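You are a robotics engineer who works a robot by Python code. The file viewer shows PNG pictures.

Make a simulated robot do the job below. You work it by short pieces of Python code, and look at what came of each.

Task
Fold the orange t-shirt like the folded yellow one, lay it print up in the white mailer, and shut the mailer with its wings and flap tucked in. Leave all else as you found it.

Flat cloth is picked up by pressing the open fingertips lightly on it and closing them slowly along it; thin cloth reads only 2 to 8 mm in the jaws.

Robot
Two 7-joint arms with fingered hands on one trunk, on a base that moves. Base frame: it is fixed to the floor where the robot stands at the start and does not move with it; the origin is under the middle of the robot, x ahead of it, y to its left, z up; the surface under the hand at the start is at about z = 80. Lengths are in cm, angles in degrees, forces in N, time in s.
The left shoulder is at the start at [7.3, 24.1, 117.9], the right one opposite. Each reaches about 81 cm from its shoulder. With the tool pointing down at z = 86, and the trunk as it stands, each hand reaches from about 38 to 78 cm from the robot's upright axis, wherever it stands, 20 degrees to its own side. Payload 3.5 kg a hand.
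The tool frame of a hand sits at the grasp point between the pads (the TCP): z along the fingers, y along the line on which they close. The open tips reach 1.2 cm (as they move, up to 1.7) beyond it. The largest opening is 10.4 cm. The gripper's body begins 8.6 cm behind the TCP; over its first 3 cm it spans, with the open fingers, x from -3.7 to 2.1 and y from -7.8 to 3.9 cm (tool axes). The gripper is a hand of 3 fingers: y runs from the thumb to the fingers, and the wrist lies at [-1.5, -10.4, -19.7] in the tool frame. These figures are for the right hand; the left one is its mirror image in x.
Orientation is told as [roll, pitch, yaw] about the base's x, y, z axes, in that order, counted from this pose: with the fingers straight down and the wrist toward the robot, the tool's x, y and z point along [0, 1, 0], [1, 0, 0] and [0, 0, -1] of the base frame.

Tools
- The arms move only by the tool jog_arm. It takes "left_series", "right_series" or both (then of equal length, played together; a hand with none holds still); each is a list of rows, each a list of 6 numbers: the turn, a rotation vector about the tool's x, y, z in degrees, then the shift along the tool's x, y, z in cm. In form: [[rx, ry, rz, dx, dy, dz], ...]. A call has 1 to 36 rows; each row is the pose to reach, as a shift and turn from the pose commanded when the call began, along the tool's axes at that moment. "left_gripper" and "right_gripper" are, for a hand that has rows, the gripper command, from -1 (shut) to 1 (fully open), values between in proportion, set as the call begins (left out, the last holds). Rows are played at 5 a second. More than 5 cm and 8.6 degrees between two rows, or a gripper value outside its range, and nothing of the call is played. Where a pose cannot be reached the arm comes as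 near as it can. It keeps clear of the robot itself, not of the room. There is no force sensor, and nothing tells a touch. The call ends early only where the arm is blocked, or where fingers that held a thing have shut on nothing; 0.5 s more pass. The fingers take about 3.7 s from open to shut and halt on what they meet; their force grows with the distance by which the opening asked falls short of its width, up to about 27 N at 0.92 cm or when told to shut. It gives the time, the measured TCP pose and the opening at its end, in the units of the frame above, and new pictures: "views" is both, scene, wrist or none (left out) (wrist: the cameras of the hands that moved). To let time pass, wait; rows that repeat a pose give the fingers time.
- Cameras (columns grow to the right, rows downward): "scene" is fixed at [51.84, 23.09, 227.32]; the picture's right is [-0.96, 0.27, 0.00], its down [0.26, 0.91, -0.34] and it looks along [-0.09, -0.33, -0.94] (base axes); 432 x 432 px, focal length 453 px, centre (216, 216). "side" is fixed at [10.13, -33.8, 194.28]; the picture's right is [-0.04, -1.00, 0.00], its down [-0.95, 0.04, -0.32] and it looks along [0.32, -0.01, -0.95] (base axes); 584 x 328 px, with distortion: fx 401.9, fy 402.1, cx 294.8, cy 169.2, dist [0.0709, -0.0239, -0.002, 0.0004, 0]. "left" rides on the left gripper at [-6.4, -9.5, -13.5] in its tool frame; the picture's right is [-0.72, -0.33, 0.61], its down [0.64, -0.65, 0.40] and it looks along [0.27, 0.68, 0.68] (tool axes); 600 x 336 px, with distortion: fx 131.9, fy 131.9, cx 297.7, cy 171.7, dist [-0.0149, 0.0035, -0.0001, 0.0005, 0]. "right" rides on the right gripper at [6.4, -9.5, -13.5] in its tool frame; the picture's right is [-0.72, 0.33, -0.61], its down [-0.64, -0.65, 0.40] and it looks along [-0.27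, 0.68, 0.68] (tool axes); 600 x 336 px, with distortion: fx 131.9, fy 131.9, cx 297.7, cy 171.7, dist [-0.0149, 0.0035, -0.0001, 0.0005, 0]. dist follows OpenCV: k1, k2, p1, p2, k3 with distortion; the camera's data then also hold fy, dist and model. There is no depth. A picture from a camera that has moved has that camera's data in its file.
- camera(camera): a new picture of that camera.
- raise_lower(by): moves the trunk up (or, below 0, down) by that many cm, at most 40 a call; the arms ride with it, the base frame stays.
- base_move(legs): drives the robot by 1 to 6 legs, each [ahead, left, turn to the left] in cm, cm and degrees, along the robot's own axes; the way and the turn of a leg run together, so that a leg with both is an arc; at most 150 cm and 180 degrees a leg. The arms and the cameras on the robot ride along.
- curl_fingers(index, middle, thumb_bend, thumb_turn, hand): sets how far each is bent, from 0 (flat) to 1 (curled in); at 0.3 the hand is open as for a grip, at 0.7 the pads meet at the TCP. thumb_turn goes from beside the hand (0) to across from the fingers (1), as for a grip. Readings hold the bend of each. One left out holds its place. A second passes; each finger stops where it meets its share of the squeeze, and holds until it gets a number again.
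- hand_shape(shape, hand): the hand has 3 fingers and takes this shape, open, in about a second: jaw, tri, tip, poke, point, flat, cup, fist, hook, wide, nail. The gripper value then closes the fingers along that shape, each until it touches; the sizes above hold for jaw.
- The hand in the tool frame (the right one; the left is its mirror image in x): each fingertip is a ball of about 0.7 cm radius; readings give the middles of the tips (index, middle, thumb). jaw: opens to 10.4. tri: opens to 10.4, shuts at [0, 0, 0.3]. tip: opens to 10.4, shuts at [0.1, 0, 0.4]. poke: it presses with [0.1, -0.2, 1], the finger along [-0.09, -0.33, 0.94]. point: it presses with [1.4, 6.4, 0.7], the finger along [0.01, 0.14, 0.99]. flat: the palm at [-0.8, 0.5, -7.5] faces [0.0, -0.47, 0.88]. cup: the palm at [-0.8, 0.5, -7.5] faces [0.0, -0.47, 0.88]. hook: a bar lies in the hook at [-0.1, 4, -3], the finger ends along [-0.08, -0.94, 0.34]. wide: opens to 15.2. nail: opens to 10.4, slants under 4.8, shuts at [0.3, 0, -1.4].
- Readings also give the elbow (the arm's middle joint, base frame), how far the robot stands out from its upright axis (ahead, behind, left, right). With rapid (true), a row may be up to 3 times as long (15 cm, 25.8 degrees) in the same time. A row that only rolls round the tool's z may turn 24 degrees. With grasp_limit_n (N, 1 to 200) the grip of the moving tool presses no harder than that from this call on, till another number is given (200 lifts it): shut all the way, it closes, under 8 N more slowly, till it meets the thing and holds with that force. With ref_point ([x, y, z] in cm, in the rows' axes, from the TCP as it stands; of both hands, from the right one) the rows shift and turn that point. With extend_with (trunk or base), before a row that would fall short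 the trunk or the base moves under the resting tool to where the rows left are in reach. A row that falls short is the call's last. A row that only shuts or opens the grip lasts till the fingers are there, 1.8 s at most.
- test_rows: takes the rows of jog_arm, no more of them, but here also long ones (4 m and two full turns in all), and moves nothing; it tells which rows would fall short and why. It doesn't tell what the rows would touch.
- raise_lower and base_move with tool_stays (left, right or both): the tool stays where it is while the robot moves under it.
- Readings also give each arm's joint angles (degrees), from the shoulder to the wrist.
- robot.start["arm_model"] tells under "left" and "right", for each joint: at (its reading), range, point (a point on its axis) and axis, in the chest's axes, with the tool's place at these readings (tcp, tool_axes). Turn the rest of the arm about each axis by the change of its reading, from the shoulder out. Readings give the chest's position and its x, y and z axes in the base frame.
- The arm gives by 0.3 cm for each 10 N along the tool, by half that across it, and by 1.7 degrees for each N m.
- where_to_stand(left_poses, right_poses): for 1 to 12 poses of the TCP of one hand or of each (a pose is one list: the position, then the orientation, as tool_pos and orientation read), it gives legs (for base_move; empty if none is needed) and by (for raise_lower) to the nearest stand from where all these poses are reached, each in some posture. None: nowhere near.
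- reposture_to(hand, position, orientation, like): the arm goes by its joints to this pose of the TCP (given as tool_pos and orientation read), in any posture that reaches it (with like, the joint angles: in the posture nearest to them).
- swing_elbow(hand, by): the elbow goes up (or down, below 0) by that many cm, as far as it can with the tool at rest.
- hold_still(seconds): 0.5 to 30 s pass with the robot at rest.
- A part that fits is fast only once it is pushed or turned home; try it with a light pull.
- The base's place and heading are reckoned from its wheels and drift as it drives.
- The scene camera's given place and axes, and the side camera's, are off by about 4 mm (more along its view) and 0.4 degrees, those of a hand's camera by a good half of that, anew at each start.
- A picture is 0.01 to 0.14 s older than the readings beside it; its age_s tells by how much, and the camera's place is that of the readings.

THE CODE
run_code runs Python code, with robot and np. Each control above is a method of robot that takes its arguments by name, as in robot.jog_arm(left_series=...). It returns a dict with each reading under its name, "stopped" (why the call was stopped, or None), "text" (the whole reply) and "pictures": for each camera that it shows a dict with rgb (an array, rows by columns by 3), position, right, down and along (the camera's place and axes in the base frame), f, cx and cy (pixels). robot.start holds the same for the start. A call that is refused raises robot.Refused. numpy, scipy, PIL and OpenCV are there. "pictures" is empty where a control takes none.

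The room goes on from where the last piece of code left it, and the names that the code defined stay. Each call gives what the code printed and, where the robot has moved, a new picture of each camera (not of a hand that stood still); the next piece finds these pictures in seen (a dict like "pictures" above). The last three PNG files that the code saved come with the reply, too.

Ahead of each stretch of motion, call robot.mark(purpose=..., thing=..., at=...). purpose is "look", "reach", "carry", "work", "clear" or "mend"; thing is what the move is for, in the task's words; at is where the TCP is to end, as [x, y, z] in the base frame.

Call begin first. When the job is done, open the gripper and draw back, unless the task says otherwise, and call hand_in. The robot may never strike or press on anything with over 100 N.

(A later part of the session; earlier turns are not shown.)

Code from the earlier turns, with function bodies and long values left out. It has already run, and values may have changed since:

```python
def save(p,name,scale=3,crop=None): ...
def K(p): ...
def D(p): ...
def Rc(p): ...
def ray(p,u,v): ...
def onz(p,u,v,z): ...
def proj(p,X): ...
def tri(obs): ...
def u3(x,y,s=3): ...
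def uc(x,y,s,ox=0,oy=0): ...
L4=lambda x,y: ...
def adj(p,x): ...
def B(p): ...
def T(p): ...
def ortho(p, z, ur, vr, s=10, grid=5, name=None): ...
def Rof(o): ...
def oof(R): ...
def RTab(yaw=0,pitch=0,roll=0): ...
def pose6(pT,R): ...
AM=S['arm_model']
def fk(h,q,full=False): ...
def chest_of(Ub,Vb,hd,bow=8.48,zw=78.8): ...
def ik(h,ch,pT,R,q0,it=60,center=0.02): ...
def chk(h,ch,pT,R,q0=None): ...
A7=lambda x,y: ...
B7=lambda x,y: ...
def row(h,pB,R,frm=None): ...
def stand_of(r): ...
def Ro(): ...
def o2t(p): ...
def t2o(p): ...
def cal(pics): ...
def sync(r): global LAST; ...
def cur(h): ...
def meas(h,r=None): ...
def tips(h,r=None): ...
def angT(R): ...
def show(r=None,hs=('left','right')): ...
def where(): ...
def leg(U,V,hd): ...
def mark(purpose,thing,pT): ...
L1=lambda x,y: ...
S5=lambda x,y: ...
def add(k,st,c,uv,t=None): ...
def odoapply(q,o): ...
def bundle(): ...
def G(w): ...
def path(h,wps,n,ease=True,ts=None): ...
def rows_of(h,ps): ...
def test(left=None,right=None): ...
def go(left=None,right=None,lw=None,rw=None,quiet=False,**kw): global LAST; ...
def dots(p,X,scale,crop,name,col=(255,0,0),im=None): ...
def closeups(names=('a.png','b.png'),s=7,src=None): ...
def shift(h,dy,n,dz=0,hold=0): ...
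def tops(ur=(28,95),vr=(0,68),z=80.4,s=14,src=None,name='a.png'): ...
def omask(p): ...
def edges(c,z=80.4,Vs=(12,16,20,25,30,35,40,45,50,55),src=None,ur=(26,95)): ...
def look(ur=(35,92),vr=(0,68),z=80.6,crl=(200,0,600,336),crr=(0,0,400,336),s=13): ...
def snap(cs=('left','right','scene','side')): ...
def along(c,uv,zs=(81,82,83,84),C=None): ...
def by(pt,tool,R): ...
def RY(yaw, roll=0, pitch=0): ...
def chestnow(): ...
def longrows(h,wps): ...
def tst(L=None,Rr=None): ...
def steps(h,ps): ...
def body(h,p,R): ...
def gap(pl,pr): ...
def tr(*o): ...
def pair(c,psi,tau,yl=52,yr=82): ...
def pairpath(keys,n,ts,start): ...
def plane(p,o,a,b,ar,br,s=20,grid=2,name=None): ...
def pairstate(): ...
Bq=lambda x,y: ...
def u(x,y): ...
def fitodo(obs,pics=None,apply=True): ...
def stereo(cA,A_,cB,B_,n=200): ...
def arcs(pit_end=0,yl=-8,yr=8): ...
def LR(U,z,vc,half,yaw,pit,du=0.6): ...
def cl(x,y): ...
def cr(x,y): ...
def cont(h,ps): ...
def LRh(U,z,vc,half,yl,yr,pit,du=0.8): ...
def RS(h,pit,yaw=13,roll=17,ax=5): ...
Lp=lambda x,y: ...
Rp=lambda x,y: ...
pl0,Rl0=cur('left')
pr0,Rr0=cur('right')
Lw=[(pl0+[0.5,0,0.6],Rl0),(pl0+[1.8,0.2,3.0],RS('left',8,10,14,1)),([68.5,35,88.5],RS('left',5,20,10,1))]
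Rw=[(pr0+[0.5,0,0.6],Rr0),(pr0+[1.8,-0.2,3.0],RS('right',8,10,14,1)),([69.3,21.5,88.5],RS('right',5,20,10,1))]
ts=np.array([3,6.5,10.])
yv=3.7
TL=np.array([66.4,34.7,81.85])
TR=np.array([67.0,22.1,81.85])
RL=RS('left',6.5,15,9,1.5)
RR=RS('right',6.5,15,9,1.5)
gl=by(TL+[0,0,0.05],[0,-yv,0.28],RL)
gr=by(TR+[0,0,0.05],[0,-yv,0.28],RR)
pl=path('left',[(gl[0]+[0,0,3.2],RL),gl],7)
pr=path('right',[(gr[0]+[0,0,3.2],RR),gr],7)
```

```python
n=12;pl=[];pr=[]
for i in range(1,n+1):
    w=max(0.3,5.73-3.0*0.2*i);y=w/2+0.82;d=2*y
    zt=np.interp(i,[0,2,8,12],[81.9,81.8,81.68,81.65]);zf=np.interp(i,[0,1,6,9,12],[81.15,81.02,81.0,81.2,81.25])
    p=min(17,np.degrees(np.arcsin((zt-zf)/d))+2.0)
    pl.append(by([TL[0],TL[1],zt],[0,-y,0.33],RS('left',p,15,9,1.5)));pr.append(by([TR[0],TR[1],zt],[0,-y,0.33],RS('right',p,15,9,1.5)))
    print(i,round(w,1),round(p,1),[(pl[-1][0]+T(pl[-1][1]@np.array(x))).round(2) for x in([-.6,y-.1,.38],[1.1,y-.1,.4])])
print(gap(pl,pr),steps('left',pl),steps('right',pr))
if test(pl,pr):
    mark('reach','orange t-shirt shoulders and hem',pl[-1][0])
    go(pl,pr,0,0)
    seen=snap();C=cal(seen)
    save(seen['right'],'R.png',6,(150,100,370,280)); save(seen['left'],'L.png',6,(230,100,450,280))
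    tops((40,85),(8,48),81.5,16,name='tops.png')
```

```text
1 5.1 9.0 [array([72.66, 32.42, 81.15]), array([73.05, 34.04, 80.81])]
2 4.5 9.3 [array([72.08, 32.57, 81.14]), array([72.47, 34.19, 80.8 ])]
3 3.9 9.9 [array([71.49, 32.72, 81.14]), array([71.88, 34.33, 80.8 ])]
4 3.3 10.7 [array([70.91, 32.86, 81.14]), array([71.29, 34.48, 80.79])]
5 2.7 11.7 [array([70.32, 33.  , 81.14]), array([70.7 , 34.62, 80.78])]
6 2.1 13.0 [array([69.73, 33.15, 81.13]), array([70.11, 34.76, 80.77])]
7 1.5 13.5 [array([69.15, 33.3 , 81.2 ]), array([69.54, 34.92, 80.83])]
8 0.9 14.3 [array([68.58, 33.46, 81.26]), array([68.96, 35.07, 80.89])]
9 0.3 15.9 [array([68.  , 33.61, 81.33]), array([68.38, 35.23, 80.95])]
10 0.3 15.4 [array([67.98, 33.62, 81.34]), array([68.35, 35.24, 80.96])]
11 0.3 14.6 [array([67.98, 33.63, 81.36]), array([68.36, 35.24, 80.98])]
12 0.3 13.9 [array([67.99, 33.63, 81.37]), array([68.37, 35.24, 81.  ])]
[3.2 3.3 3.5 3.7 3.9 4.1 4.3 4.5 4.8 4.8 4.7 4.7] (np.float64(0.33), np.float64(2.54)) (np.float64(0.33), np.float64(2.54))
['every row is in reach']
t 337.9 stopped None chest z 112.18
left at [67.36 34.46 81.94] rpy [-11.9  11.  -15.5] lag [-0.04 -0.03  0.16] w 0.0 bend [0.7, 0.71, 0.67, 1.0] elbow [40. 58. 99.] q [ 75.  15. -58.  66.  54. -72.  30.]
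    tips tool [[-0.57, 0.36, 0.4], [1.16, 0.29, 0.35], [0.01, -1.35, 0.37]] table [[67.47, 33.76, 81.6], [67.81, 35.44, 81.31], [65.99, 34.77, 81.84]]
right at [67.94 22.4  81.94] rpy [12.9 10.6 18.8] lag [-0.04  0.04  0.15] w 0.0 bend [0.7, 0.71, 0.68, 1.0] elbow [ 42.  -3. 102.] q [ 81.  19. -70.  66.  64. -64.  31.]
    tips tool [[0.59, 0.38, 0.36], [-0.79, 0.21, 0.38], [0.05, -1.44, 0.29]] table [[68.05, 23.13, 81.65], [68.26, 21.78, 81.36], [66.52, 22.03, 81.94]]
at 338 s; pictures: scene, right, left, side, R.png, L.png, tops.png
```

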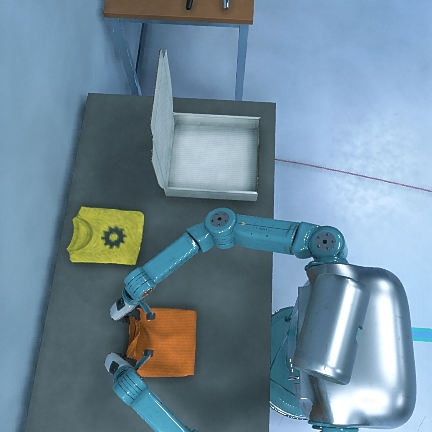

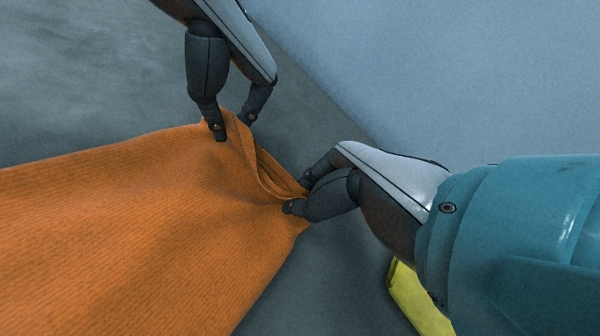

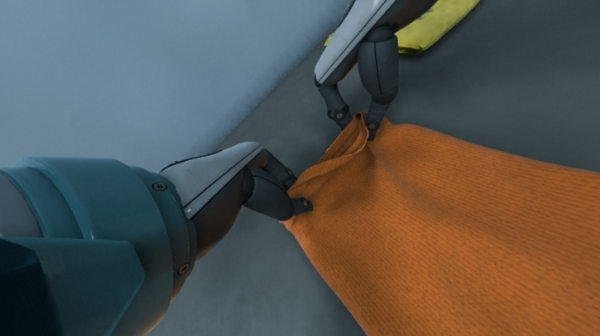

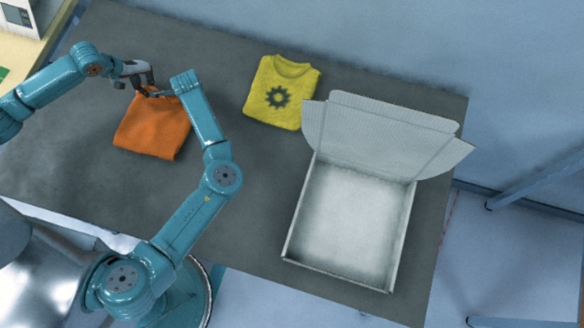

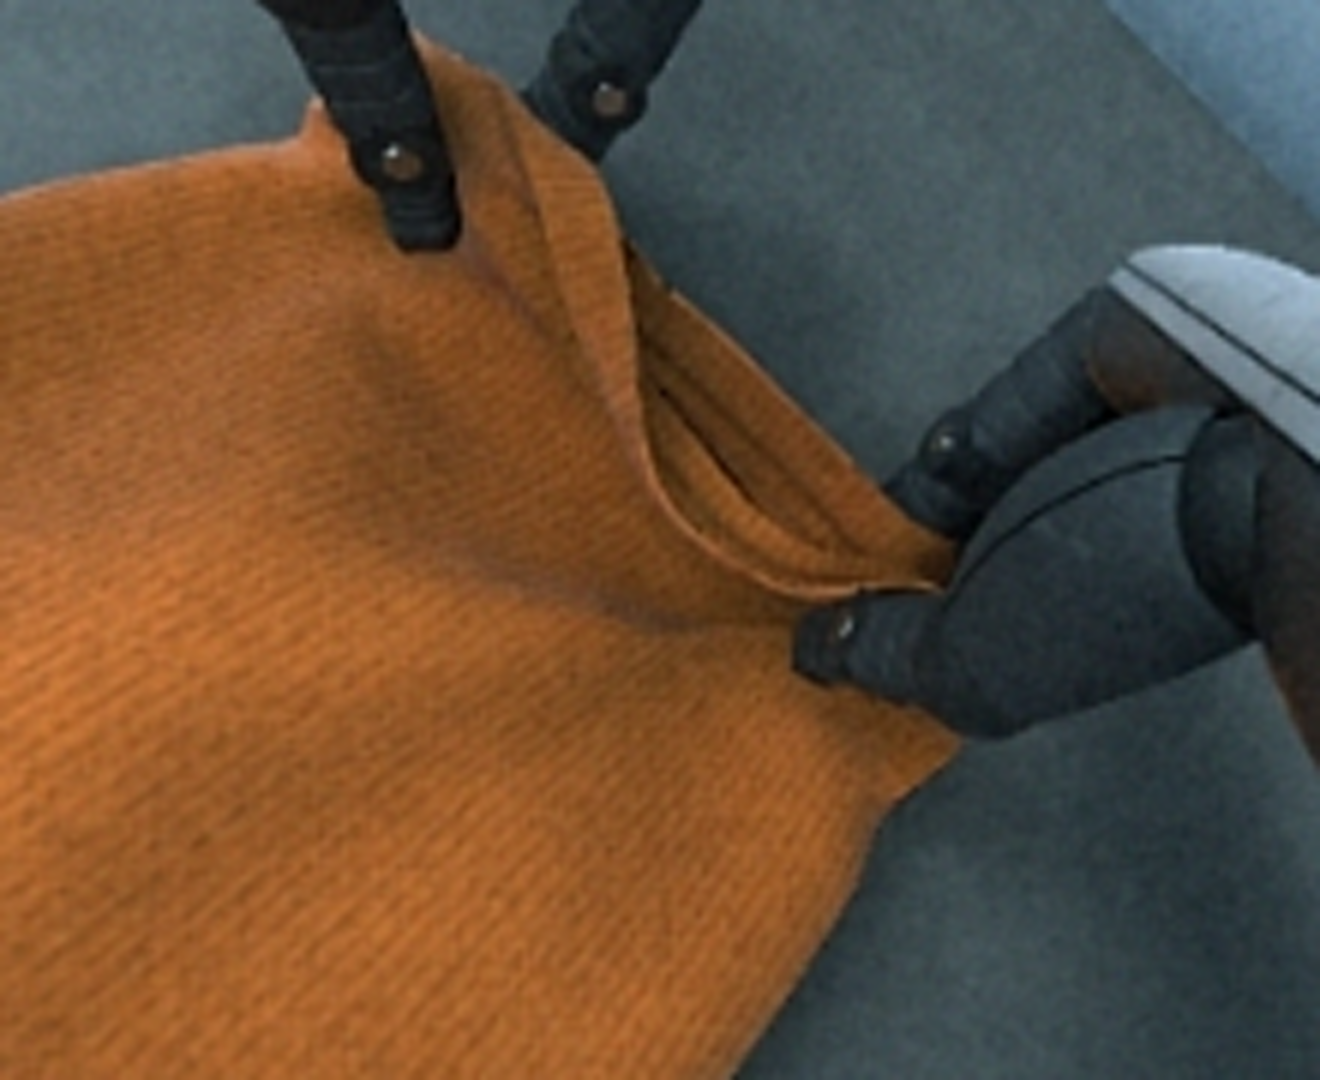

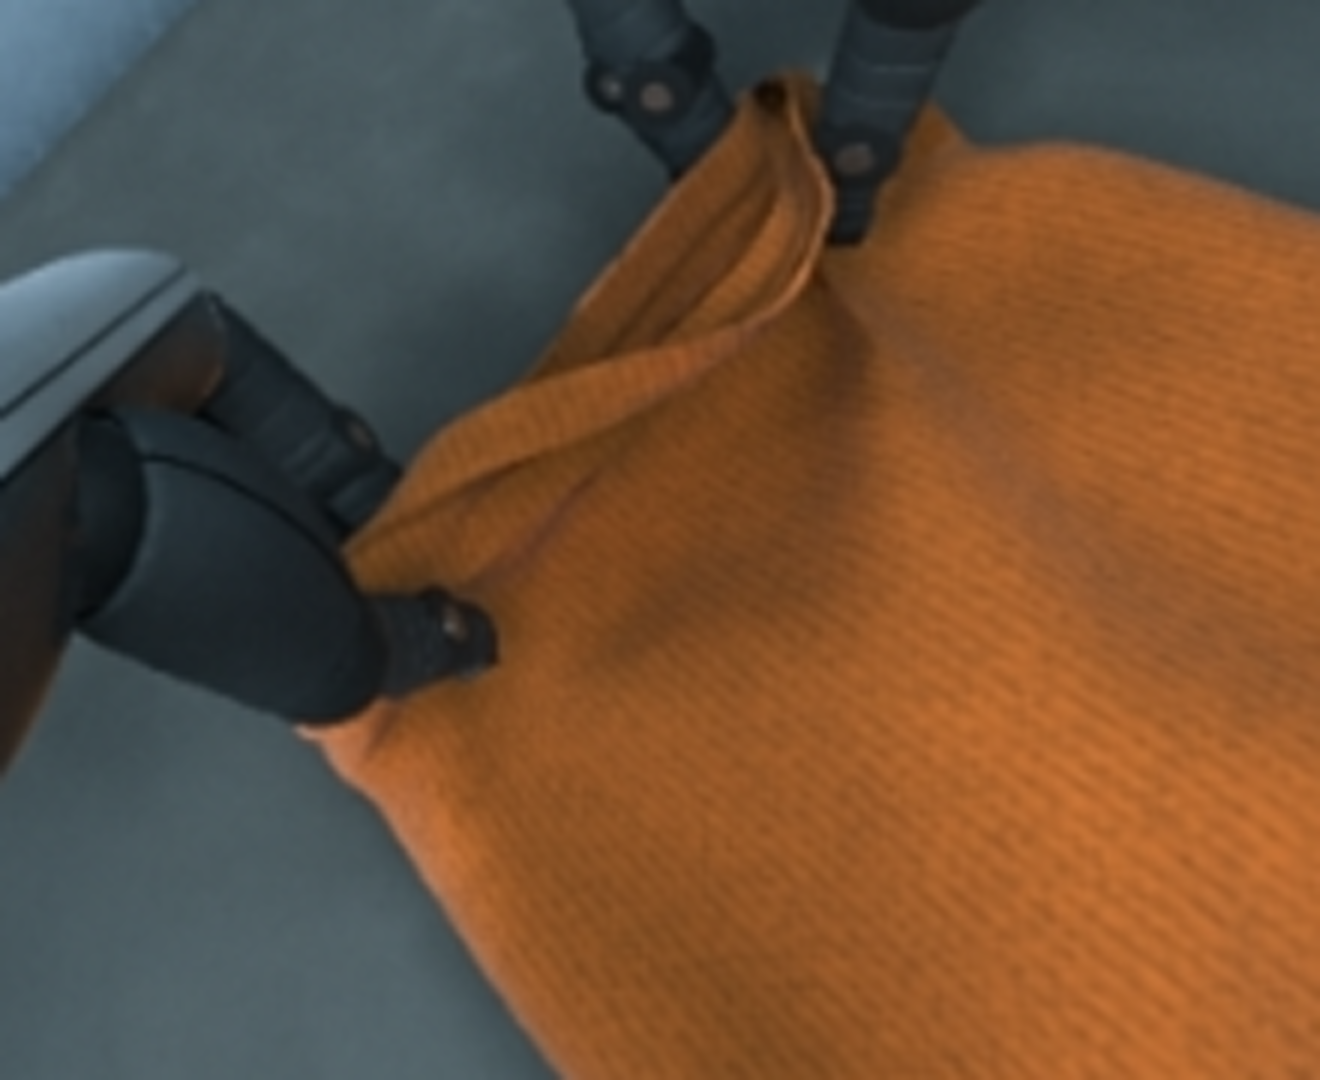

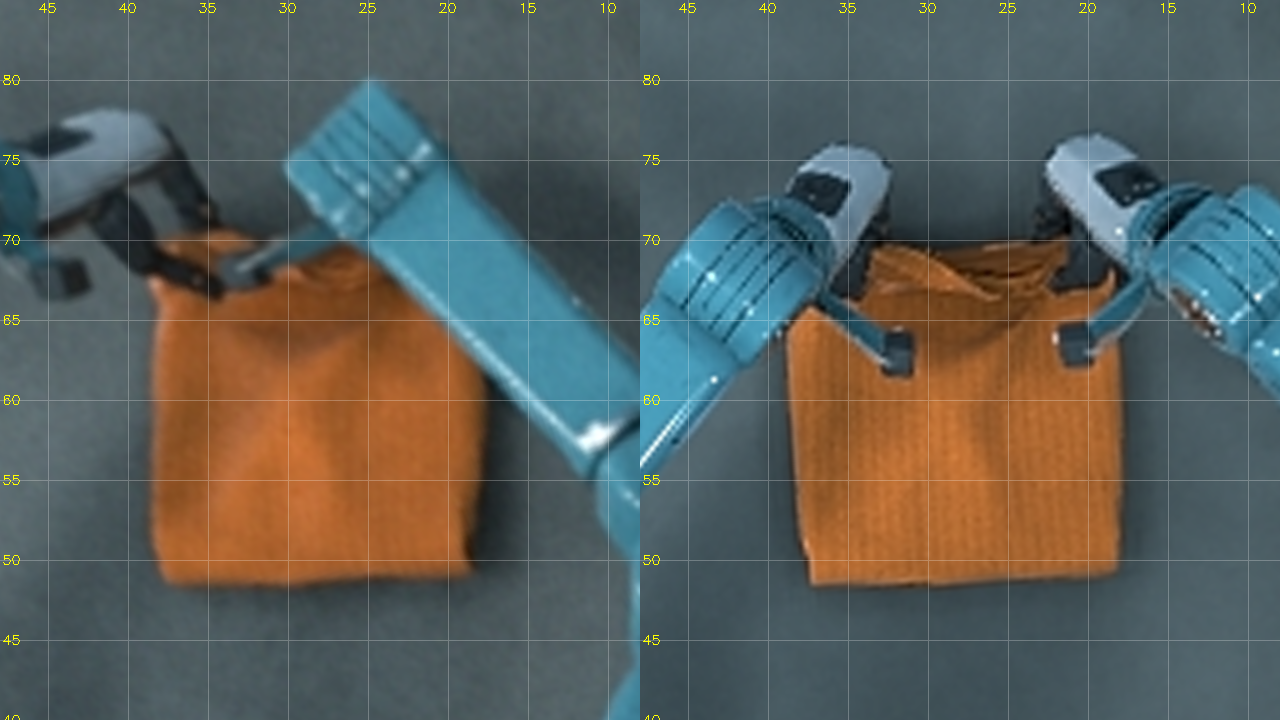

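```python
RL=RS('left',6,17,9,1.5);RR=RS('right',6,17,9,1.5)
pl=path('left',[([66.7,34.5,85.5],RS('left',11,15,9,1.5)),([63.8,34.4,91],RL)],7);pr=path('right',[([67.2,22.3,85.5],RS('right',11,15,9,1.5)),([64.2,22.1,91],RR)],7)
print(gap(pl,pr),steps('left',pl),steps('right',pr))
if test(pl,pr):
    mark('carry','folded orange t-shirt',pl[-1][0])
    go(pl,pr)
    seen=snap();C=cal(seen)
    save(seen['right'],'R.png',4,(120,60,450,310)); save(seen['left'],'L.png',4,(150,60,480,310))
    tops((40,85),(8,48),81.5,16,name='tops.png')
```

```text
[4.7 4.6 4.7 4.8 4.9 5.1 5.3] (np.float64(1.75), np.float64(1.46)) (np.float64(1.76), np.float64(1.45))
['every row is in reach']
t 340.4 stopped None chest z 112.19
left at [63.73 34.38 91.11] rpy [-10.2   3.2 -16.4] lag [-0.07 -0.02  0.11] w 0.0 bend [0.7, 0.71, 0.68, 1.0] elbow [ 39.  62. 101.] q [ 77.  23. -56.  91.  52. -80.  41.]
    tips tool [[-0.67, 0.31, 0.41], [1.3, 0.09, 0.48], [-0.07, -1.32, 0.44]] table [[63.8, 33.59, 90.81], [64.12, 35.51, 90.4], [62.4, 34.62, 90.76]]
right at [64.21 22.07 91.05] rpy [10.3  2.7 19.2] lag [ 0.01 -0.03  0.05] w 0.0 bend [0.69, 0.71, 0.68, 1.0] elbow [ 41.  -8. 105.] q [ 86.  29. -69.  92.  60. -71.  46.]
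    tips tool [[0.75, 0.32, 0.4], [-0.76, 0.32, 0.43], [0.19, -1.29, 0.38]] table [[64.24, 22.93, 90.78], [64.71, 21.53, 90.48], [62.9, 21.88, 90.77]]
at 340 s; pictures: scene, right, left, side, R.png, L.png, tops.png
```

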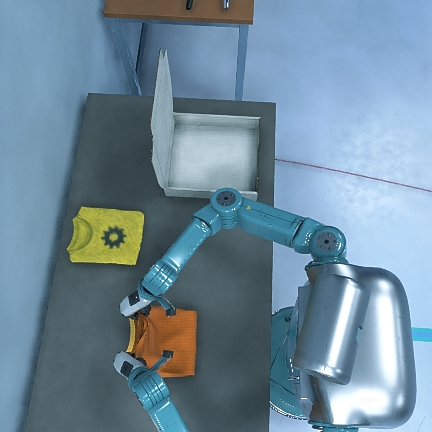

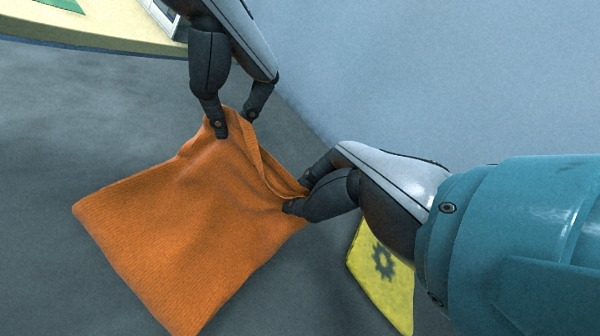

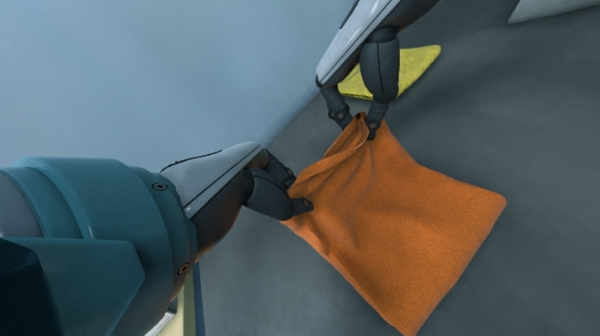

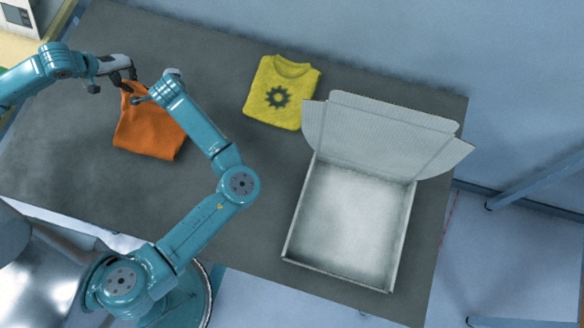

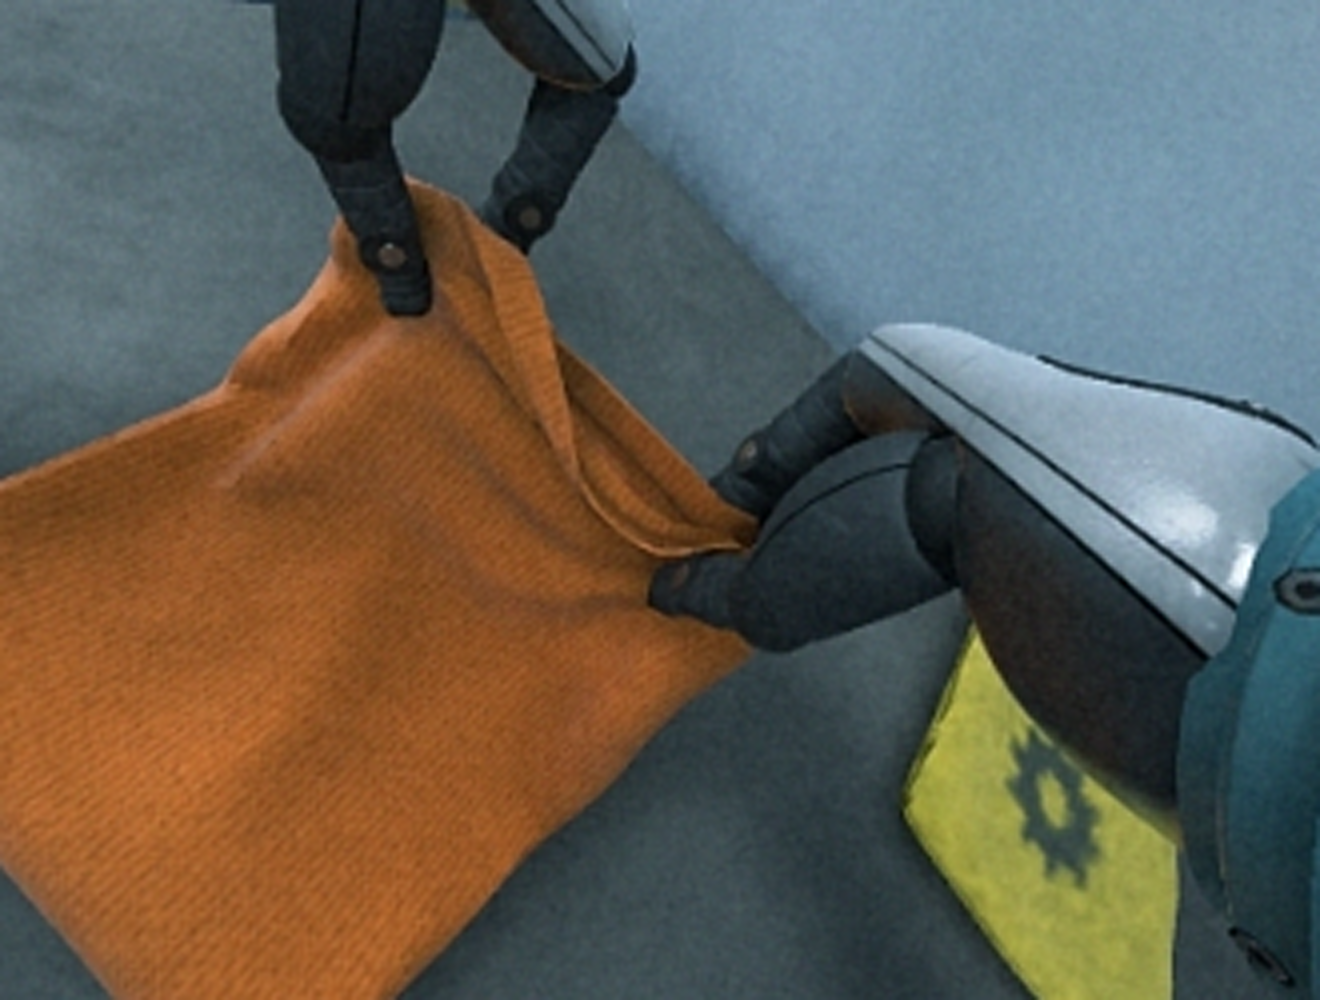

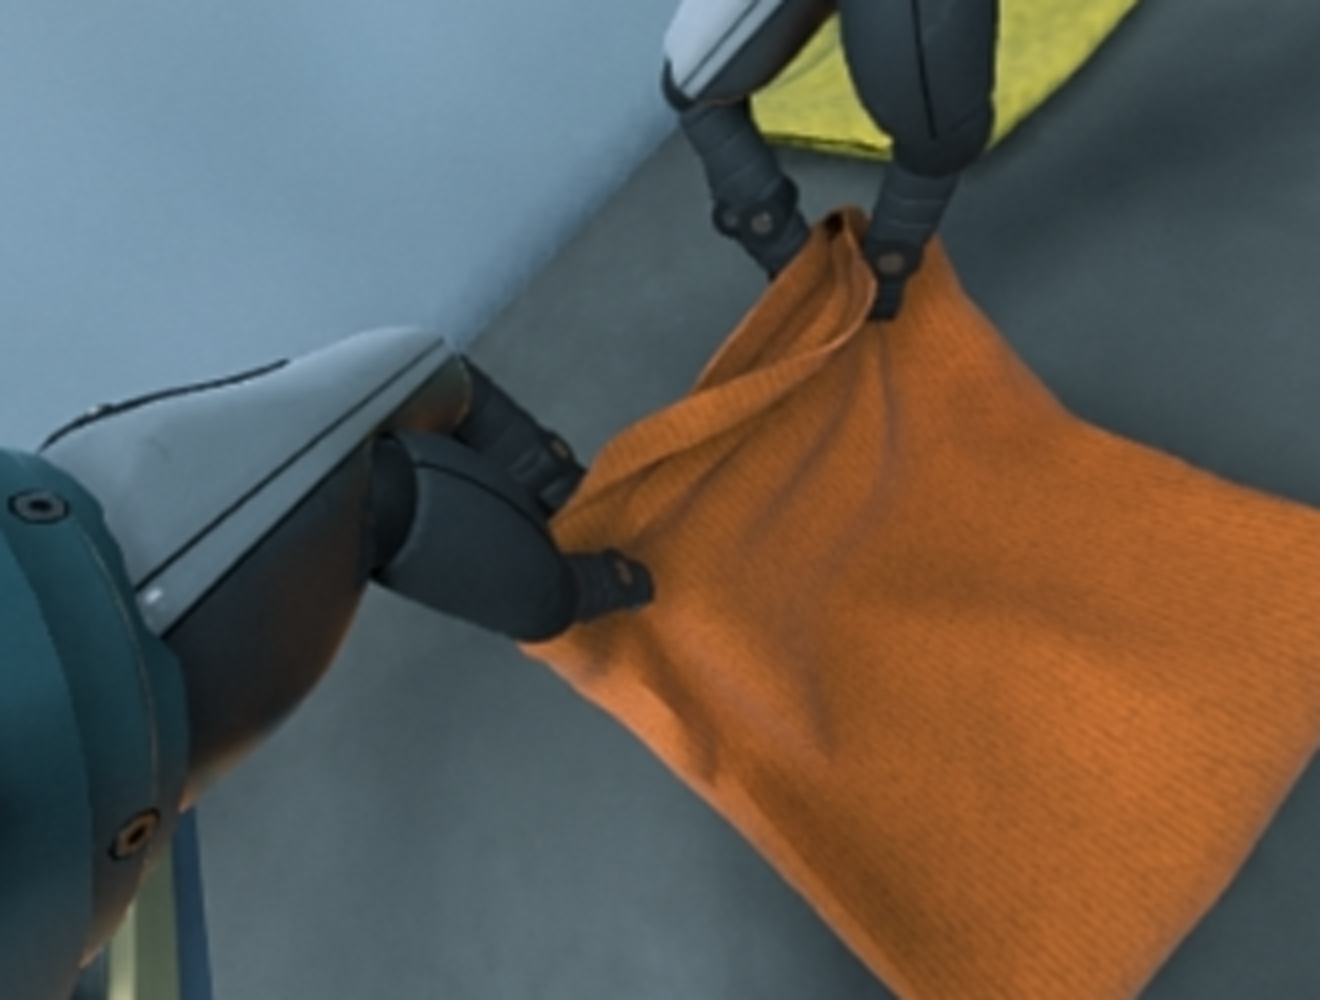

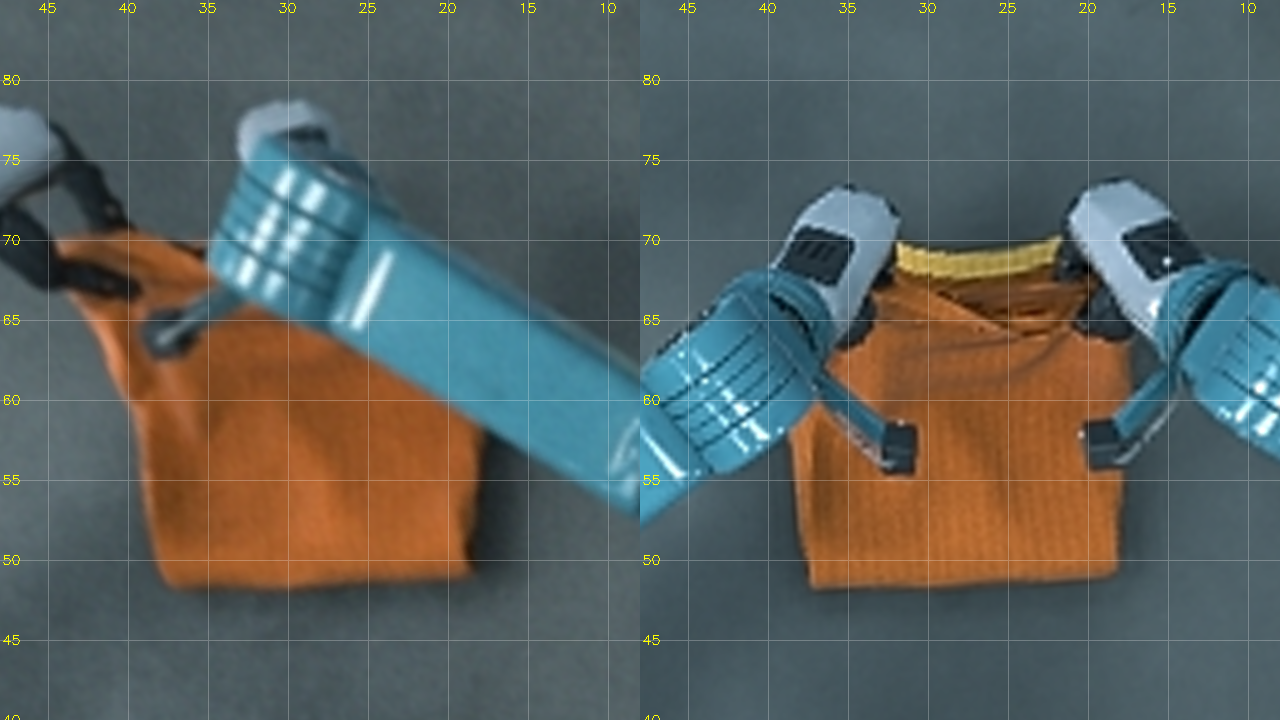

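```python
RL=RS('left',2,17,9,1.5);RR=RS('right',2,17,9,1.5)
pl=path('left',[([59.3,34.3,95.2],RL)],5);pr=path('right',[([59.7,22.0,95.2],RR)],5)
if test(pl,pr):
    go(pl,pr)
    seen=snap();C=cal(seen)
    save(seen['right'],'R.png',4,(120,60,450,310)); save(seen['left'],'L.png',4,(150,60,480,310))
    tops((40,85),(8,48),80.5,16,name='tops.png')
```

```text
['every row is in reach']
t 341.7 stopped None chest z 112.16
left at [59.15 34.28 95.28] rpy [ -9.   -0.4 -15.7] lag [-0.15 -0.02  0.08] w 0.0 bend [0.7, 0.71, 0.68, 1.0] elbow [ 39.  64. 102.] q [ 78.  27. -55. 107.  51. -88.  50.]
    tips tool [[-0.67, 0.31, 0.41], [1.3, 0.09, 0.48], [-0.07, -1.32, 0.44]] table [[59.26, 33.5, 94.98], [59.57, 35.42, 94.6], [57.85, 34.51, 94.85]]
right at [59.71 21.99 95.25] rpy [ 9.3 -1.  18.6] lag [ 0.01 -0.01  0.05] w 0.0 bend [0.69, 0.71, 0.68, 1.0] elbow [ 40. -10. 107.] q [ 88.  34. -68. 108.  58. -77.  56.]
    tips tool [[0.75, 0.32, 0.4], [-0.81, 0.34, 0.35], [0.14, -1.31, 0.5]] table [[59.76, 22.85, 94.98], [60.27, 21.39, 94.78], [58.4, 21.78, 94.76]]
at 342 s; pictures: scene, right, left, side, R.png, L.png, tops.png
```

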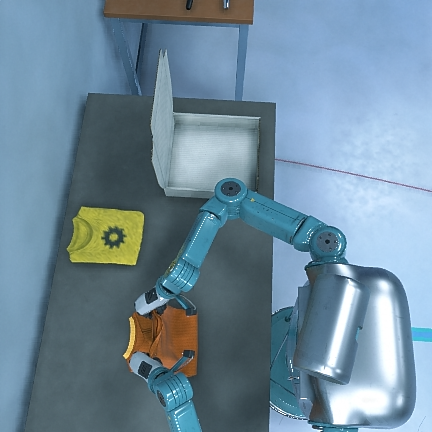

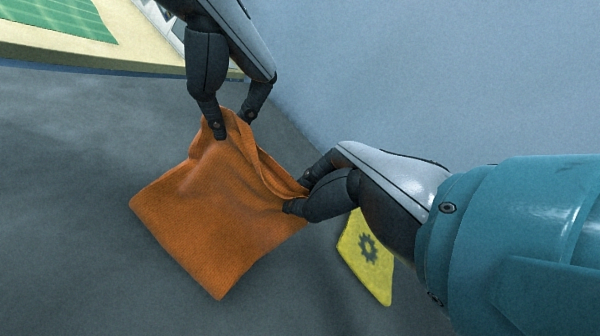

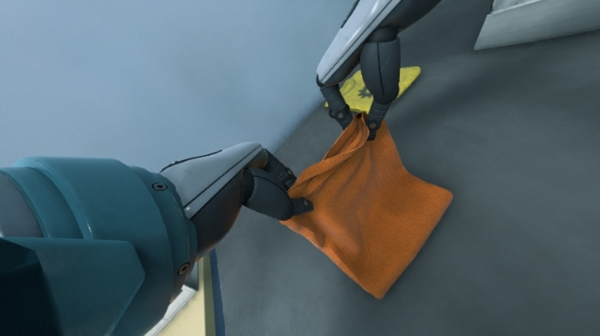

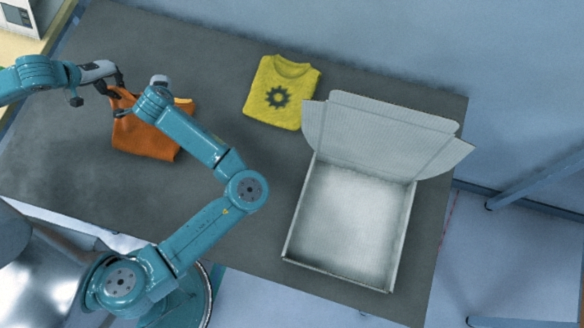

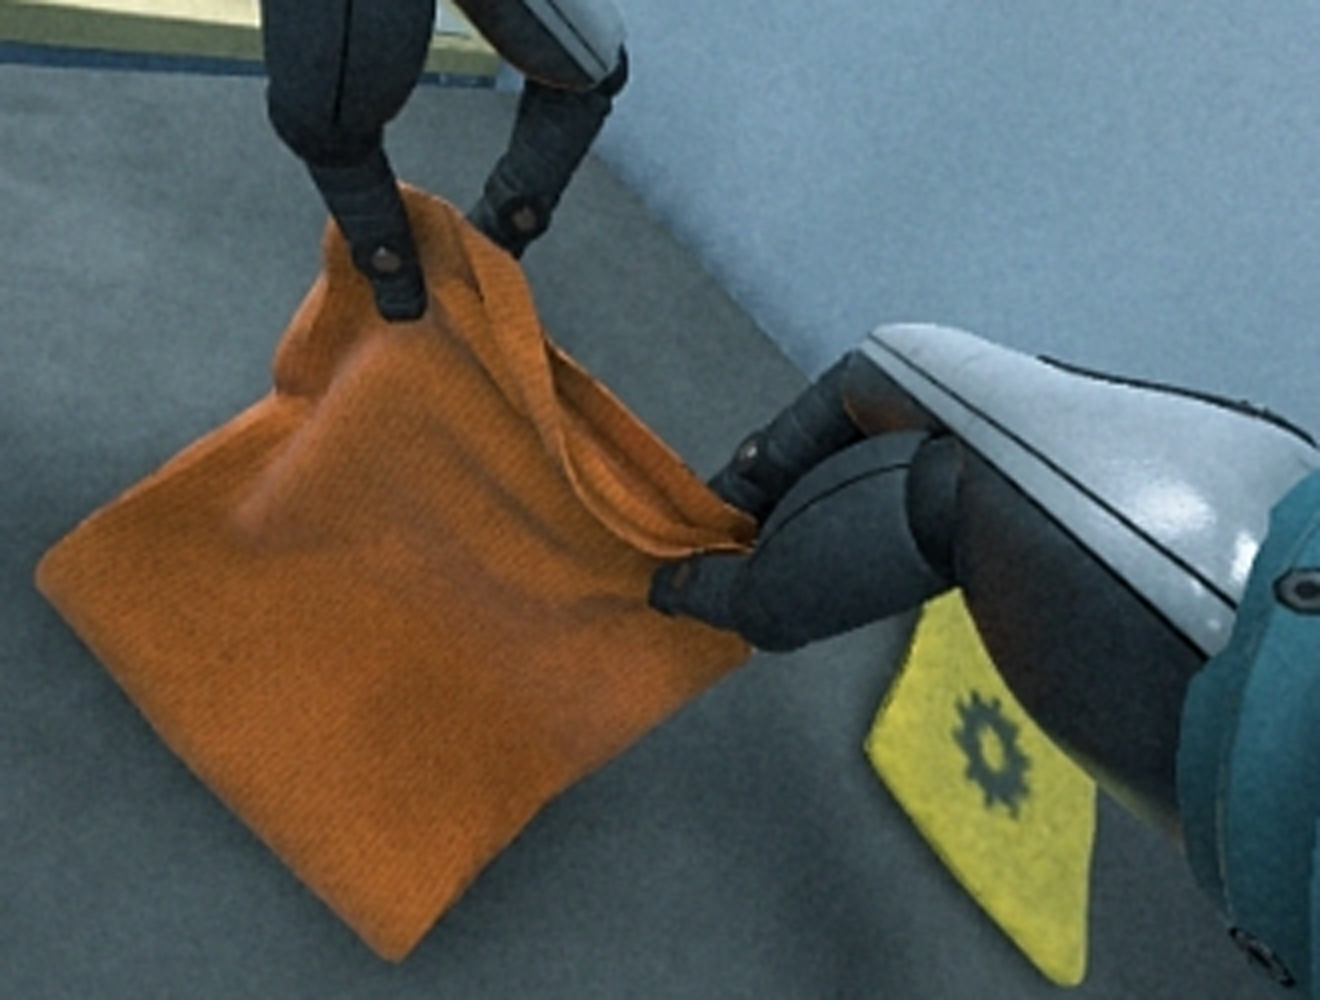

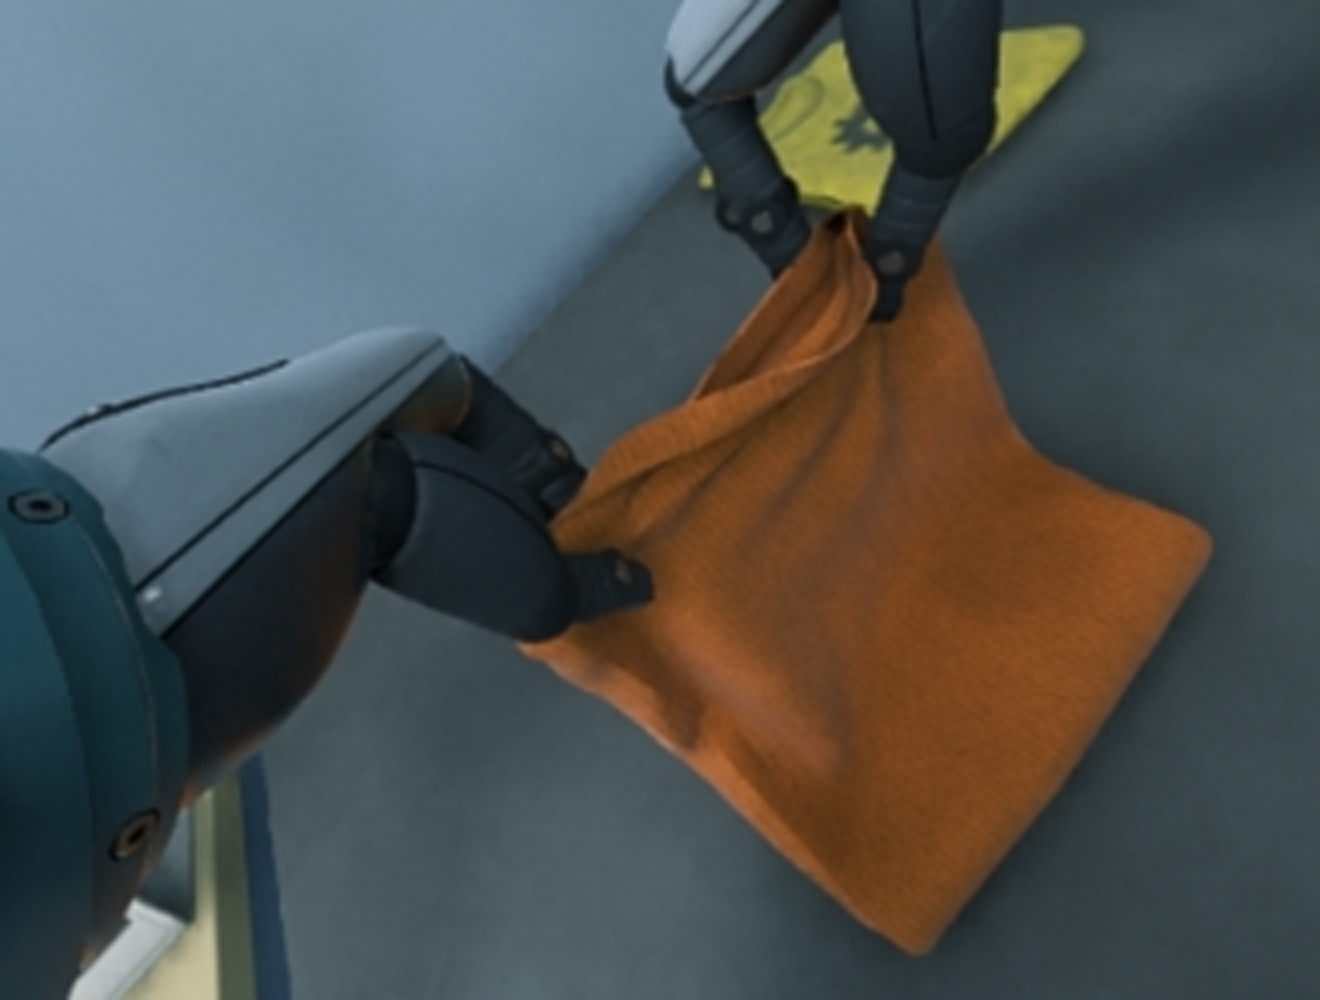

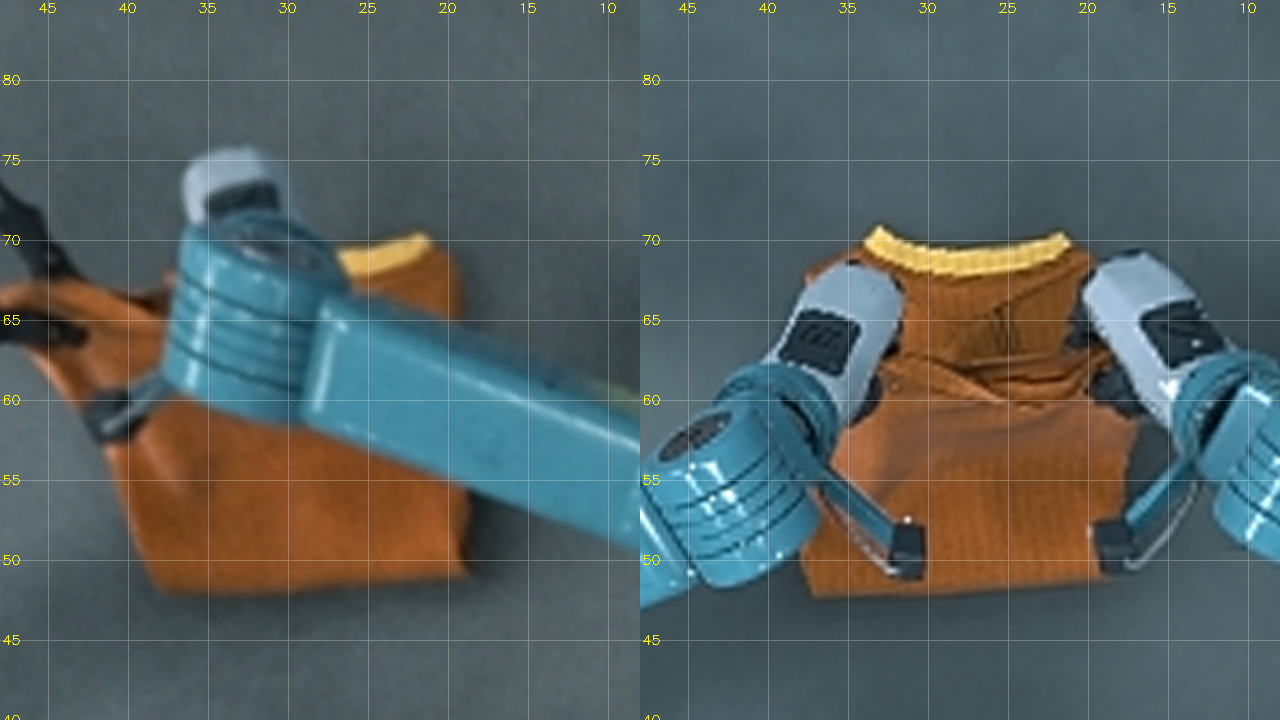

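```python
print(AM['left']['range'])
def PP(U,z,pit,yaw=17,roll=9,vc=28.15,half=6.15): return ([U-0.2,vc+half,z],RS('left',pit,yaw,roll,1.5)),([U+0.2,vc-half,z],RS('right',pit,yaw,roll,1.5))
for pit,yaw,roll in((2,17,9),(-10,30,20),(-20,40,25),(10,40,25),(-5,45,30)):
    a=PP(51,99,pit,yaw,roll);b=PP(44,95,pit,yaw,roll);print(pit,yaw,roll,gap([a[0],b[0]],[a[1],b[1]]));tst([a[0],b[0]],[a[1],b[1]])
for pit in (0,8,16):
    a=([64.5,37,81.8],RY(-88,-12,pit));b=([64.9,19.5,81.8],RY(90,12,pit));print(pit,gap([a],[b]));tst([a],[b])
```

```text
[[-66.0, 170.0], [-23.0, 147.0], [-147.0, 147.0], [2.0, 144.0], [-164.0, 164.0], [-115.0, 115.0], [-172.0, 172.0]]
2 17 9 [5. 5.]
['every row is in reach']
-10 30 20 [8.2 8.2]
['left hand would fall short: row 2 (row 2: joint 4 at its end (1 is at the shoulder); short by 4.1 cm and 0.0 degrees; the last pose is in reach with the trunk moved by 10.0 cm; with extend_with the robot looks for a place from which the rows are in reach)', 'right hand would fall short: row 2 (row 2: joint 4 at its end (1 is at the shoulder); short by 4.2 cm and 0.0 degrees; the last pose is in reach with the trunk moved by 10.0 cm; with extend_with the robot looks for a place from which the rows are in reach)']
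-20 40 25 [8.3 8.3]
['left hand would fall short: row 2 (row 2: joint 4 at its end (1 is at the shoulder); short by 6.4 cm and 0.0 degrees; the last pose is in reach with the trunk moved by 10.0 cm; with extend_with the robot looks for a place from which the rows are in reach)', 'right hand would fall short: row 2 (row 2: joint 4 at its end (1 is at the shoulder); short by 6.5 cm and 0.0 degrees; the last pose is in reach with the trunk moved by 10.0 cm; with extend_with the robot looks for a place from which the rows are in reach)']
10 40 25 [7.4 7.4]
['every row is in reach']
-5 45 30 [8.2 8.2]
['right hand would fall short: row 2 (row 2: joint 4 at its end (1 is at the shoulder); short by 0.4 cm and 0.0 degrees; the last pose is in reach with the trunk moved by 5.0 cm; with extend_with the robot looks for a place from which the rows are in reach)']
0 [9.3]
['every row is in reach']
8 [9.3]
['every row is in reach']
16 [9.2]
['left hand would fall short: row 1 (row 1: the arm is stretched; short by 1.0 cm and 5.0 degrees; the last pose is in reach with the trunk moved by -15.0 cm; with extend_with the robot looks for a place from which the rows are in reach)', 'right hand would fall short: row 1 (row 1: the arm is stretched; short by 0.8 cm and 4.0 degrees; the last pose is in reach with the trunk moved by -10.0 cm; with extend_with the robot looks for a place from which the rows are in reach)']
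at 342 s; pictures: scene, side
```

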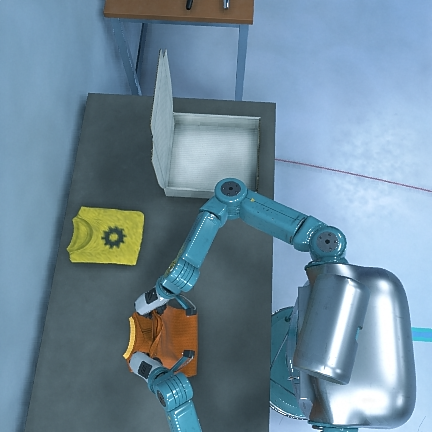

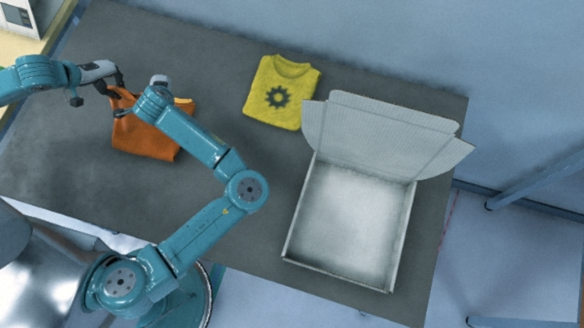

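```python
W=[PP(52,99.2,2),PP(46,98.4,2),PP(42.8,95.3,4)]
pl=path('left',[w[0] for w in W],11);pr=path('right',[w[1] for w in W],11)
print(gap(pl,pr),steps('left',pl),steps('right',pr))
if test(pl,pr):
    mark('mend','orange t-shirt: move the cross fold to the length of the sample',pl[-1][0])
    go(pl,pr)
    seen=snap();C=cal(seen)
    save(seen['right'],'R.png',4,(120,60,450,310)); save(seen['left'],'L.png',4,(150,60,480,310))
    tops((35,80),(8,48),80.5,16,name='tops.png')
```

```text
[5.  5.  5.  5.  5.  5.  5.  5.  5.1 5.1 5.2] (np.float64(2.21), np.float64(0.82)) (np.float64(2.21), np.float64(0.82))
['every row is in reach']
t 344.6 stopped None chest z 112.2
left at [42.49 34.24 95.38] rpy [ -9.8   1.3 -16. ] lag [-0.11 -0.06  0.08] w 0.0 bend [0.7, 0.71, 0.68, 1.0] elbow [ 37.  67. 103.] q [  80.   34.  -61.  143.   56. -100.   80.]
    tips tool [[-0.67, 0.31, 0.41], [1.3, 0.09, 0.48], [-0.07, -1.32, 0.44]] table [[42.58, 33.46, 95.08], [42.89, 35.38, 94.68], [41.17, 34.47, 94.99]]
right at [42.93 21.99 95.35] rpy [ 9.9  0.8 18.8] lag [-0.07 -0.01  0.05] w 0.0 bend [0.69, 0.71, 0.68, 1.0] elbow [ 39. -12. 106.] q [ 87.  38. -68. 143.  58. -94.  83.]
    tips tool [[0.75, 0.32, 0.4], [-0.81, 0.34, 0.35], [0.14, -1.31, 0.5]] table [[42.97, 22.86, 95.08], [43.49, 21.4, 94.86], [41.62, 21.78, 94.9]]
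at 345 s; pictures: scene, right, left, side, R.png, L.png, tops.png
```

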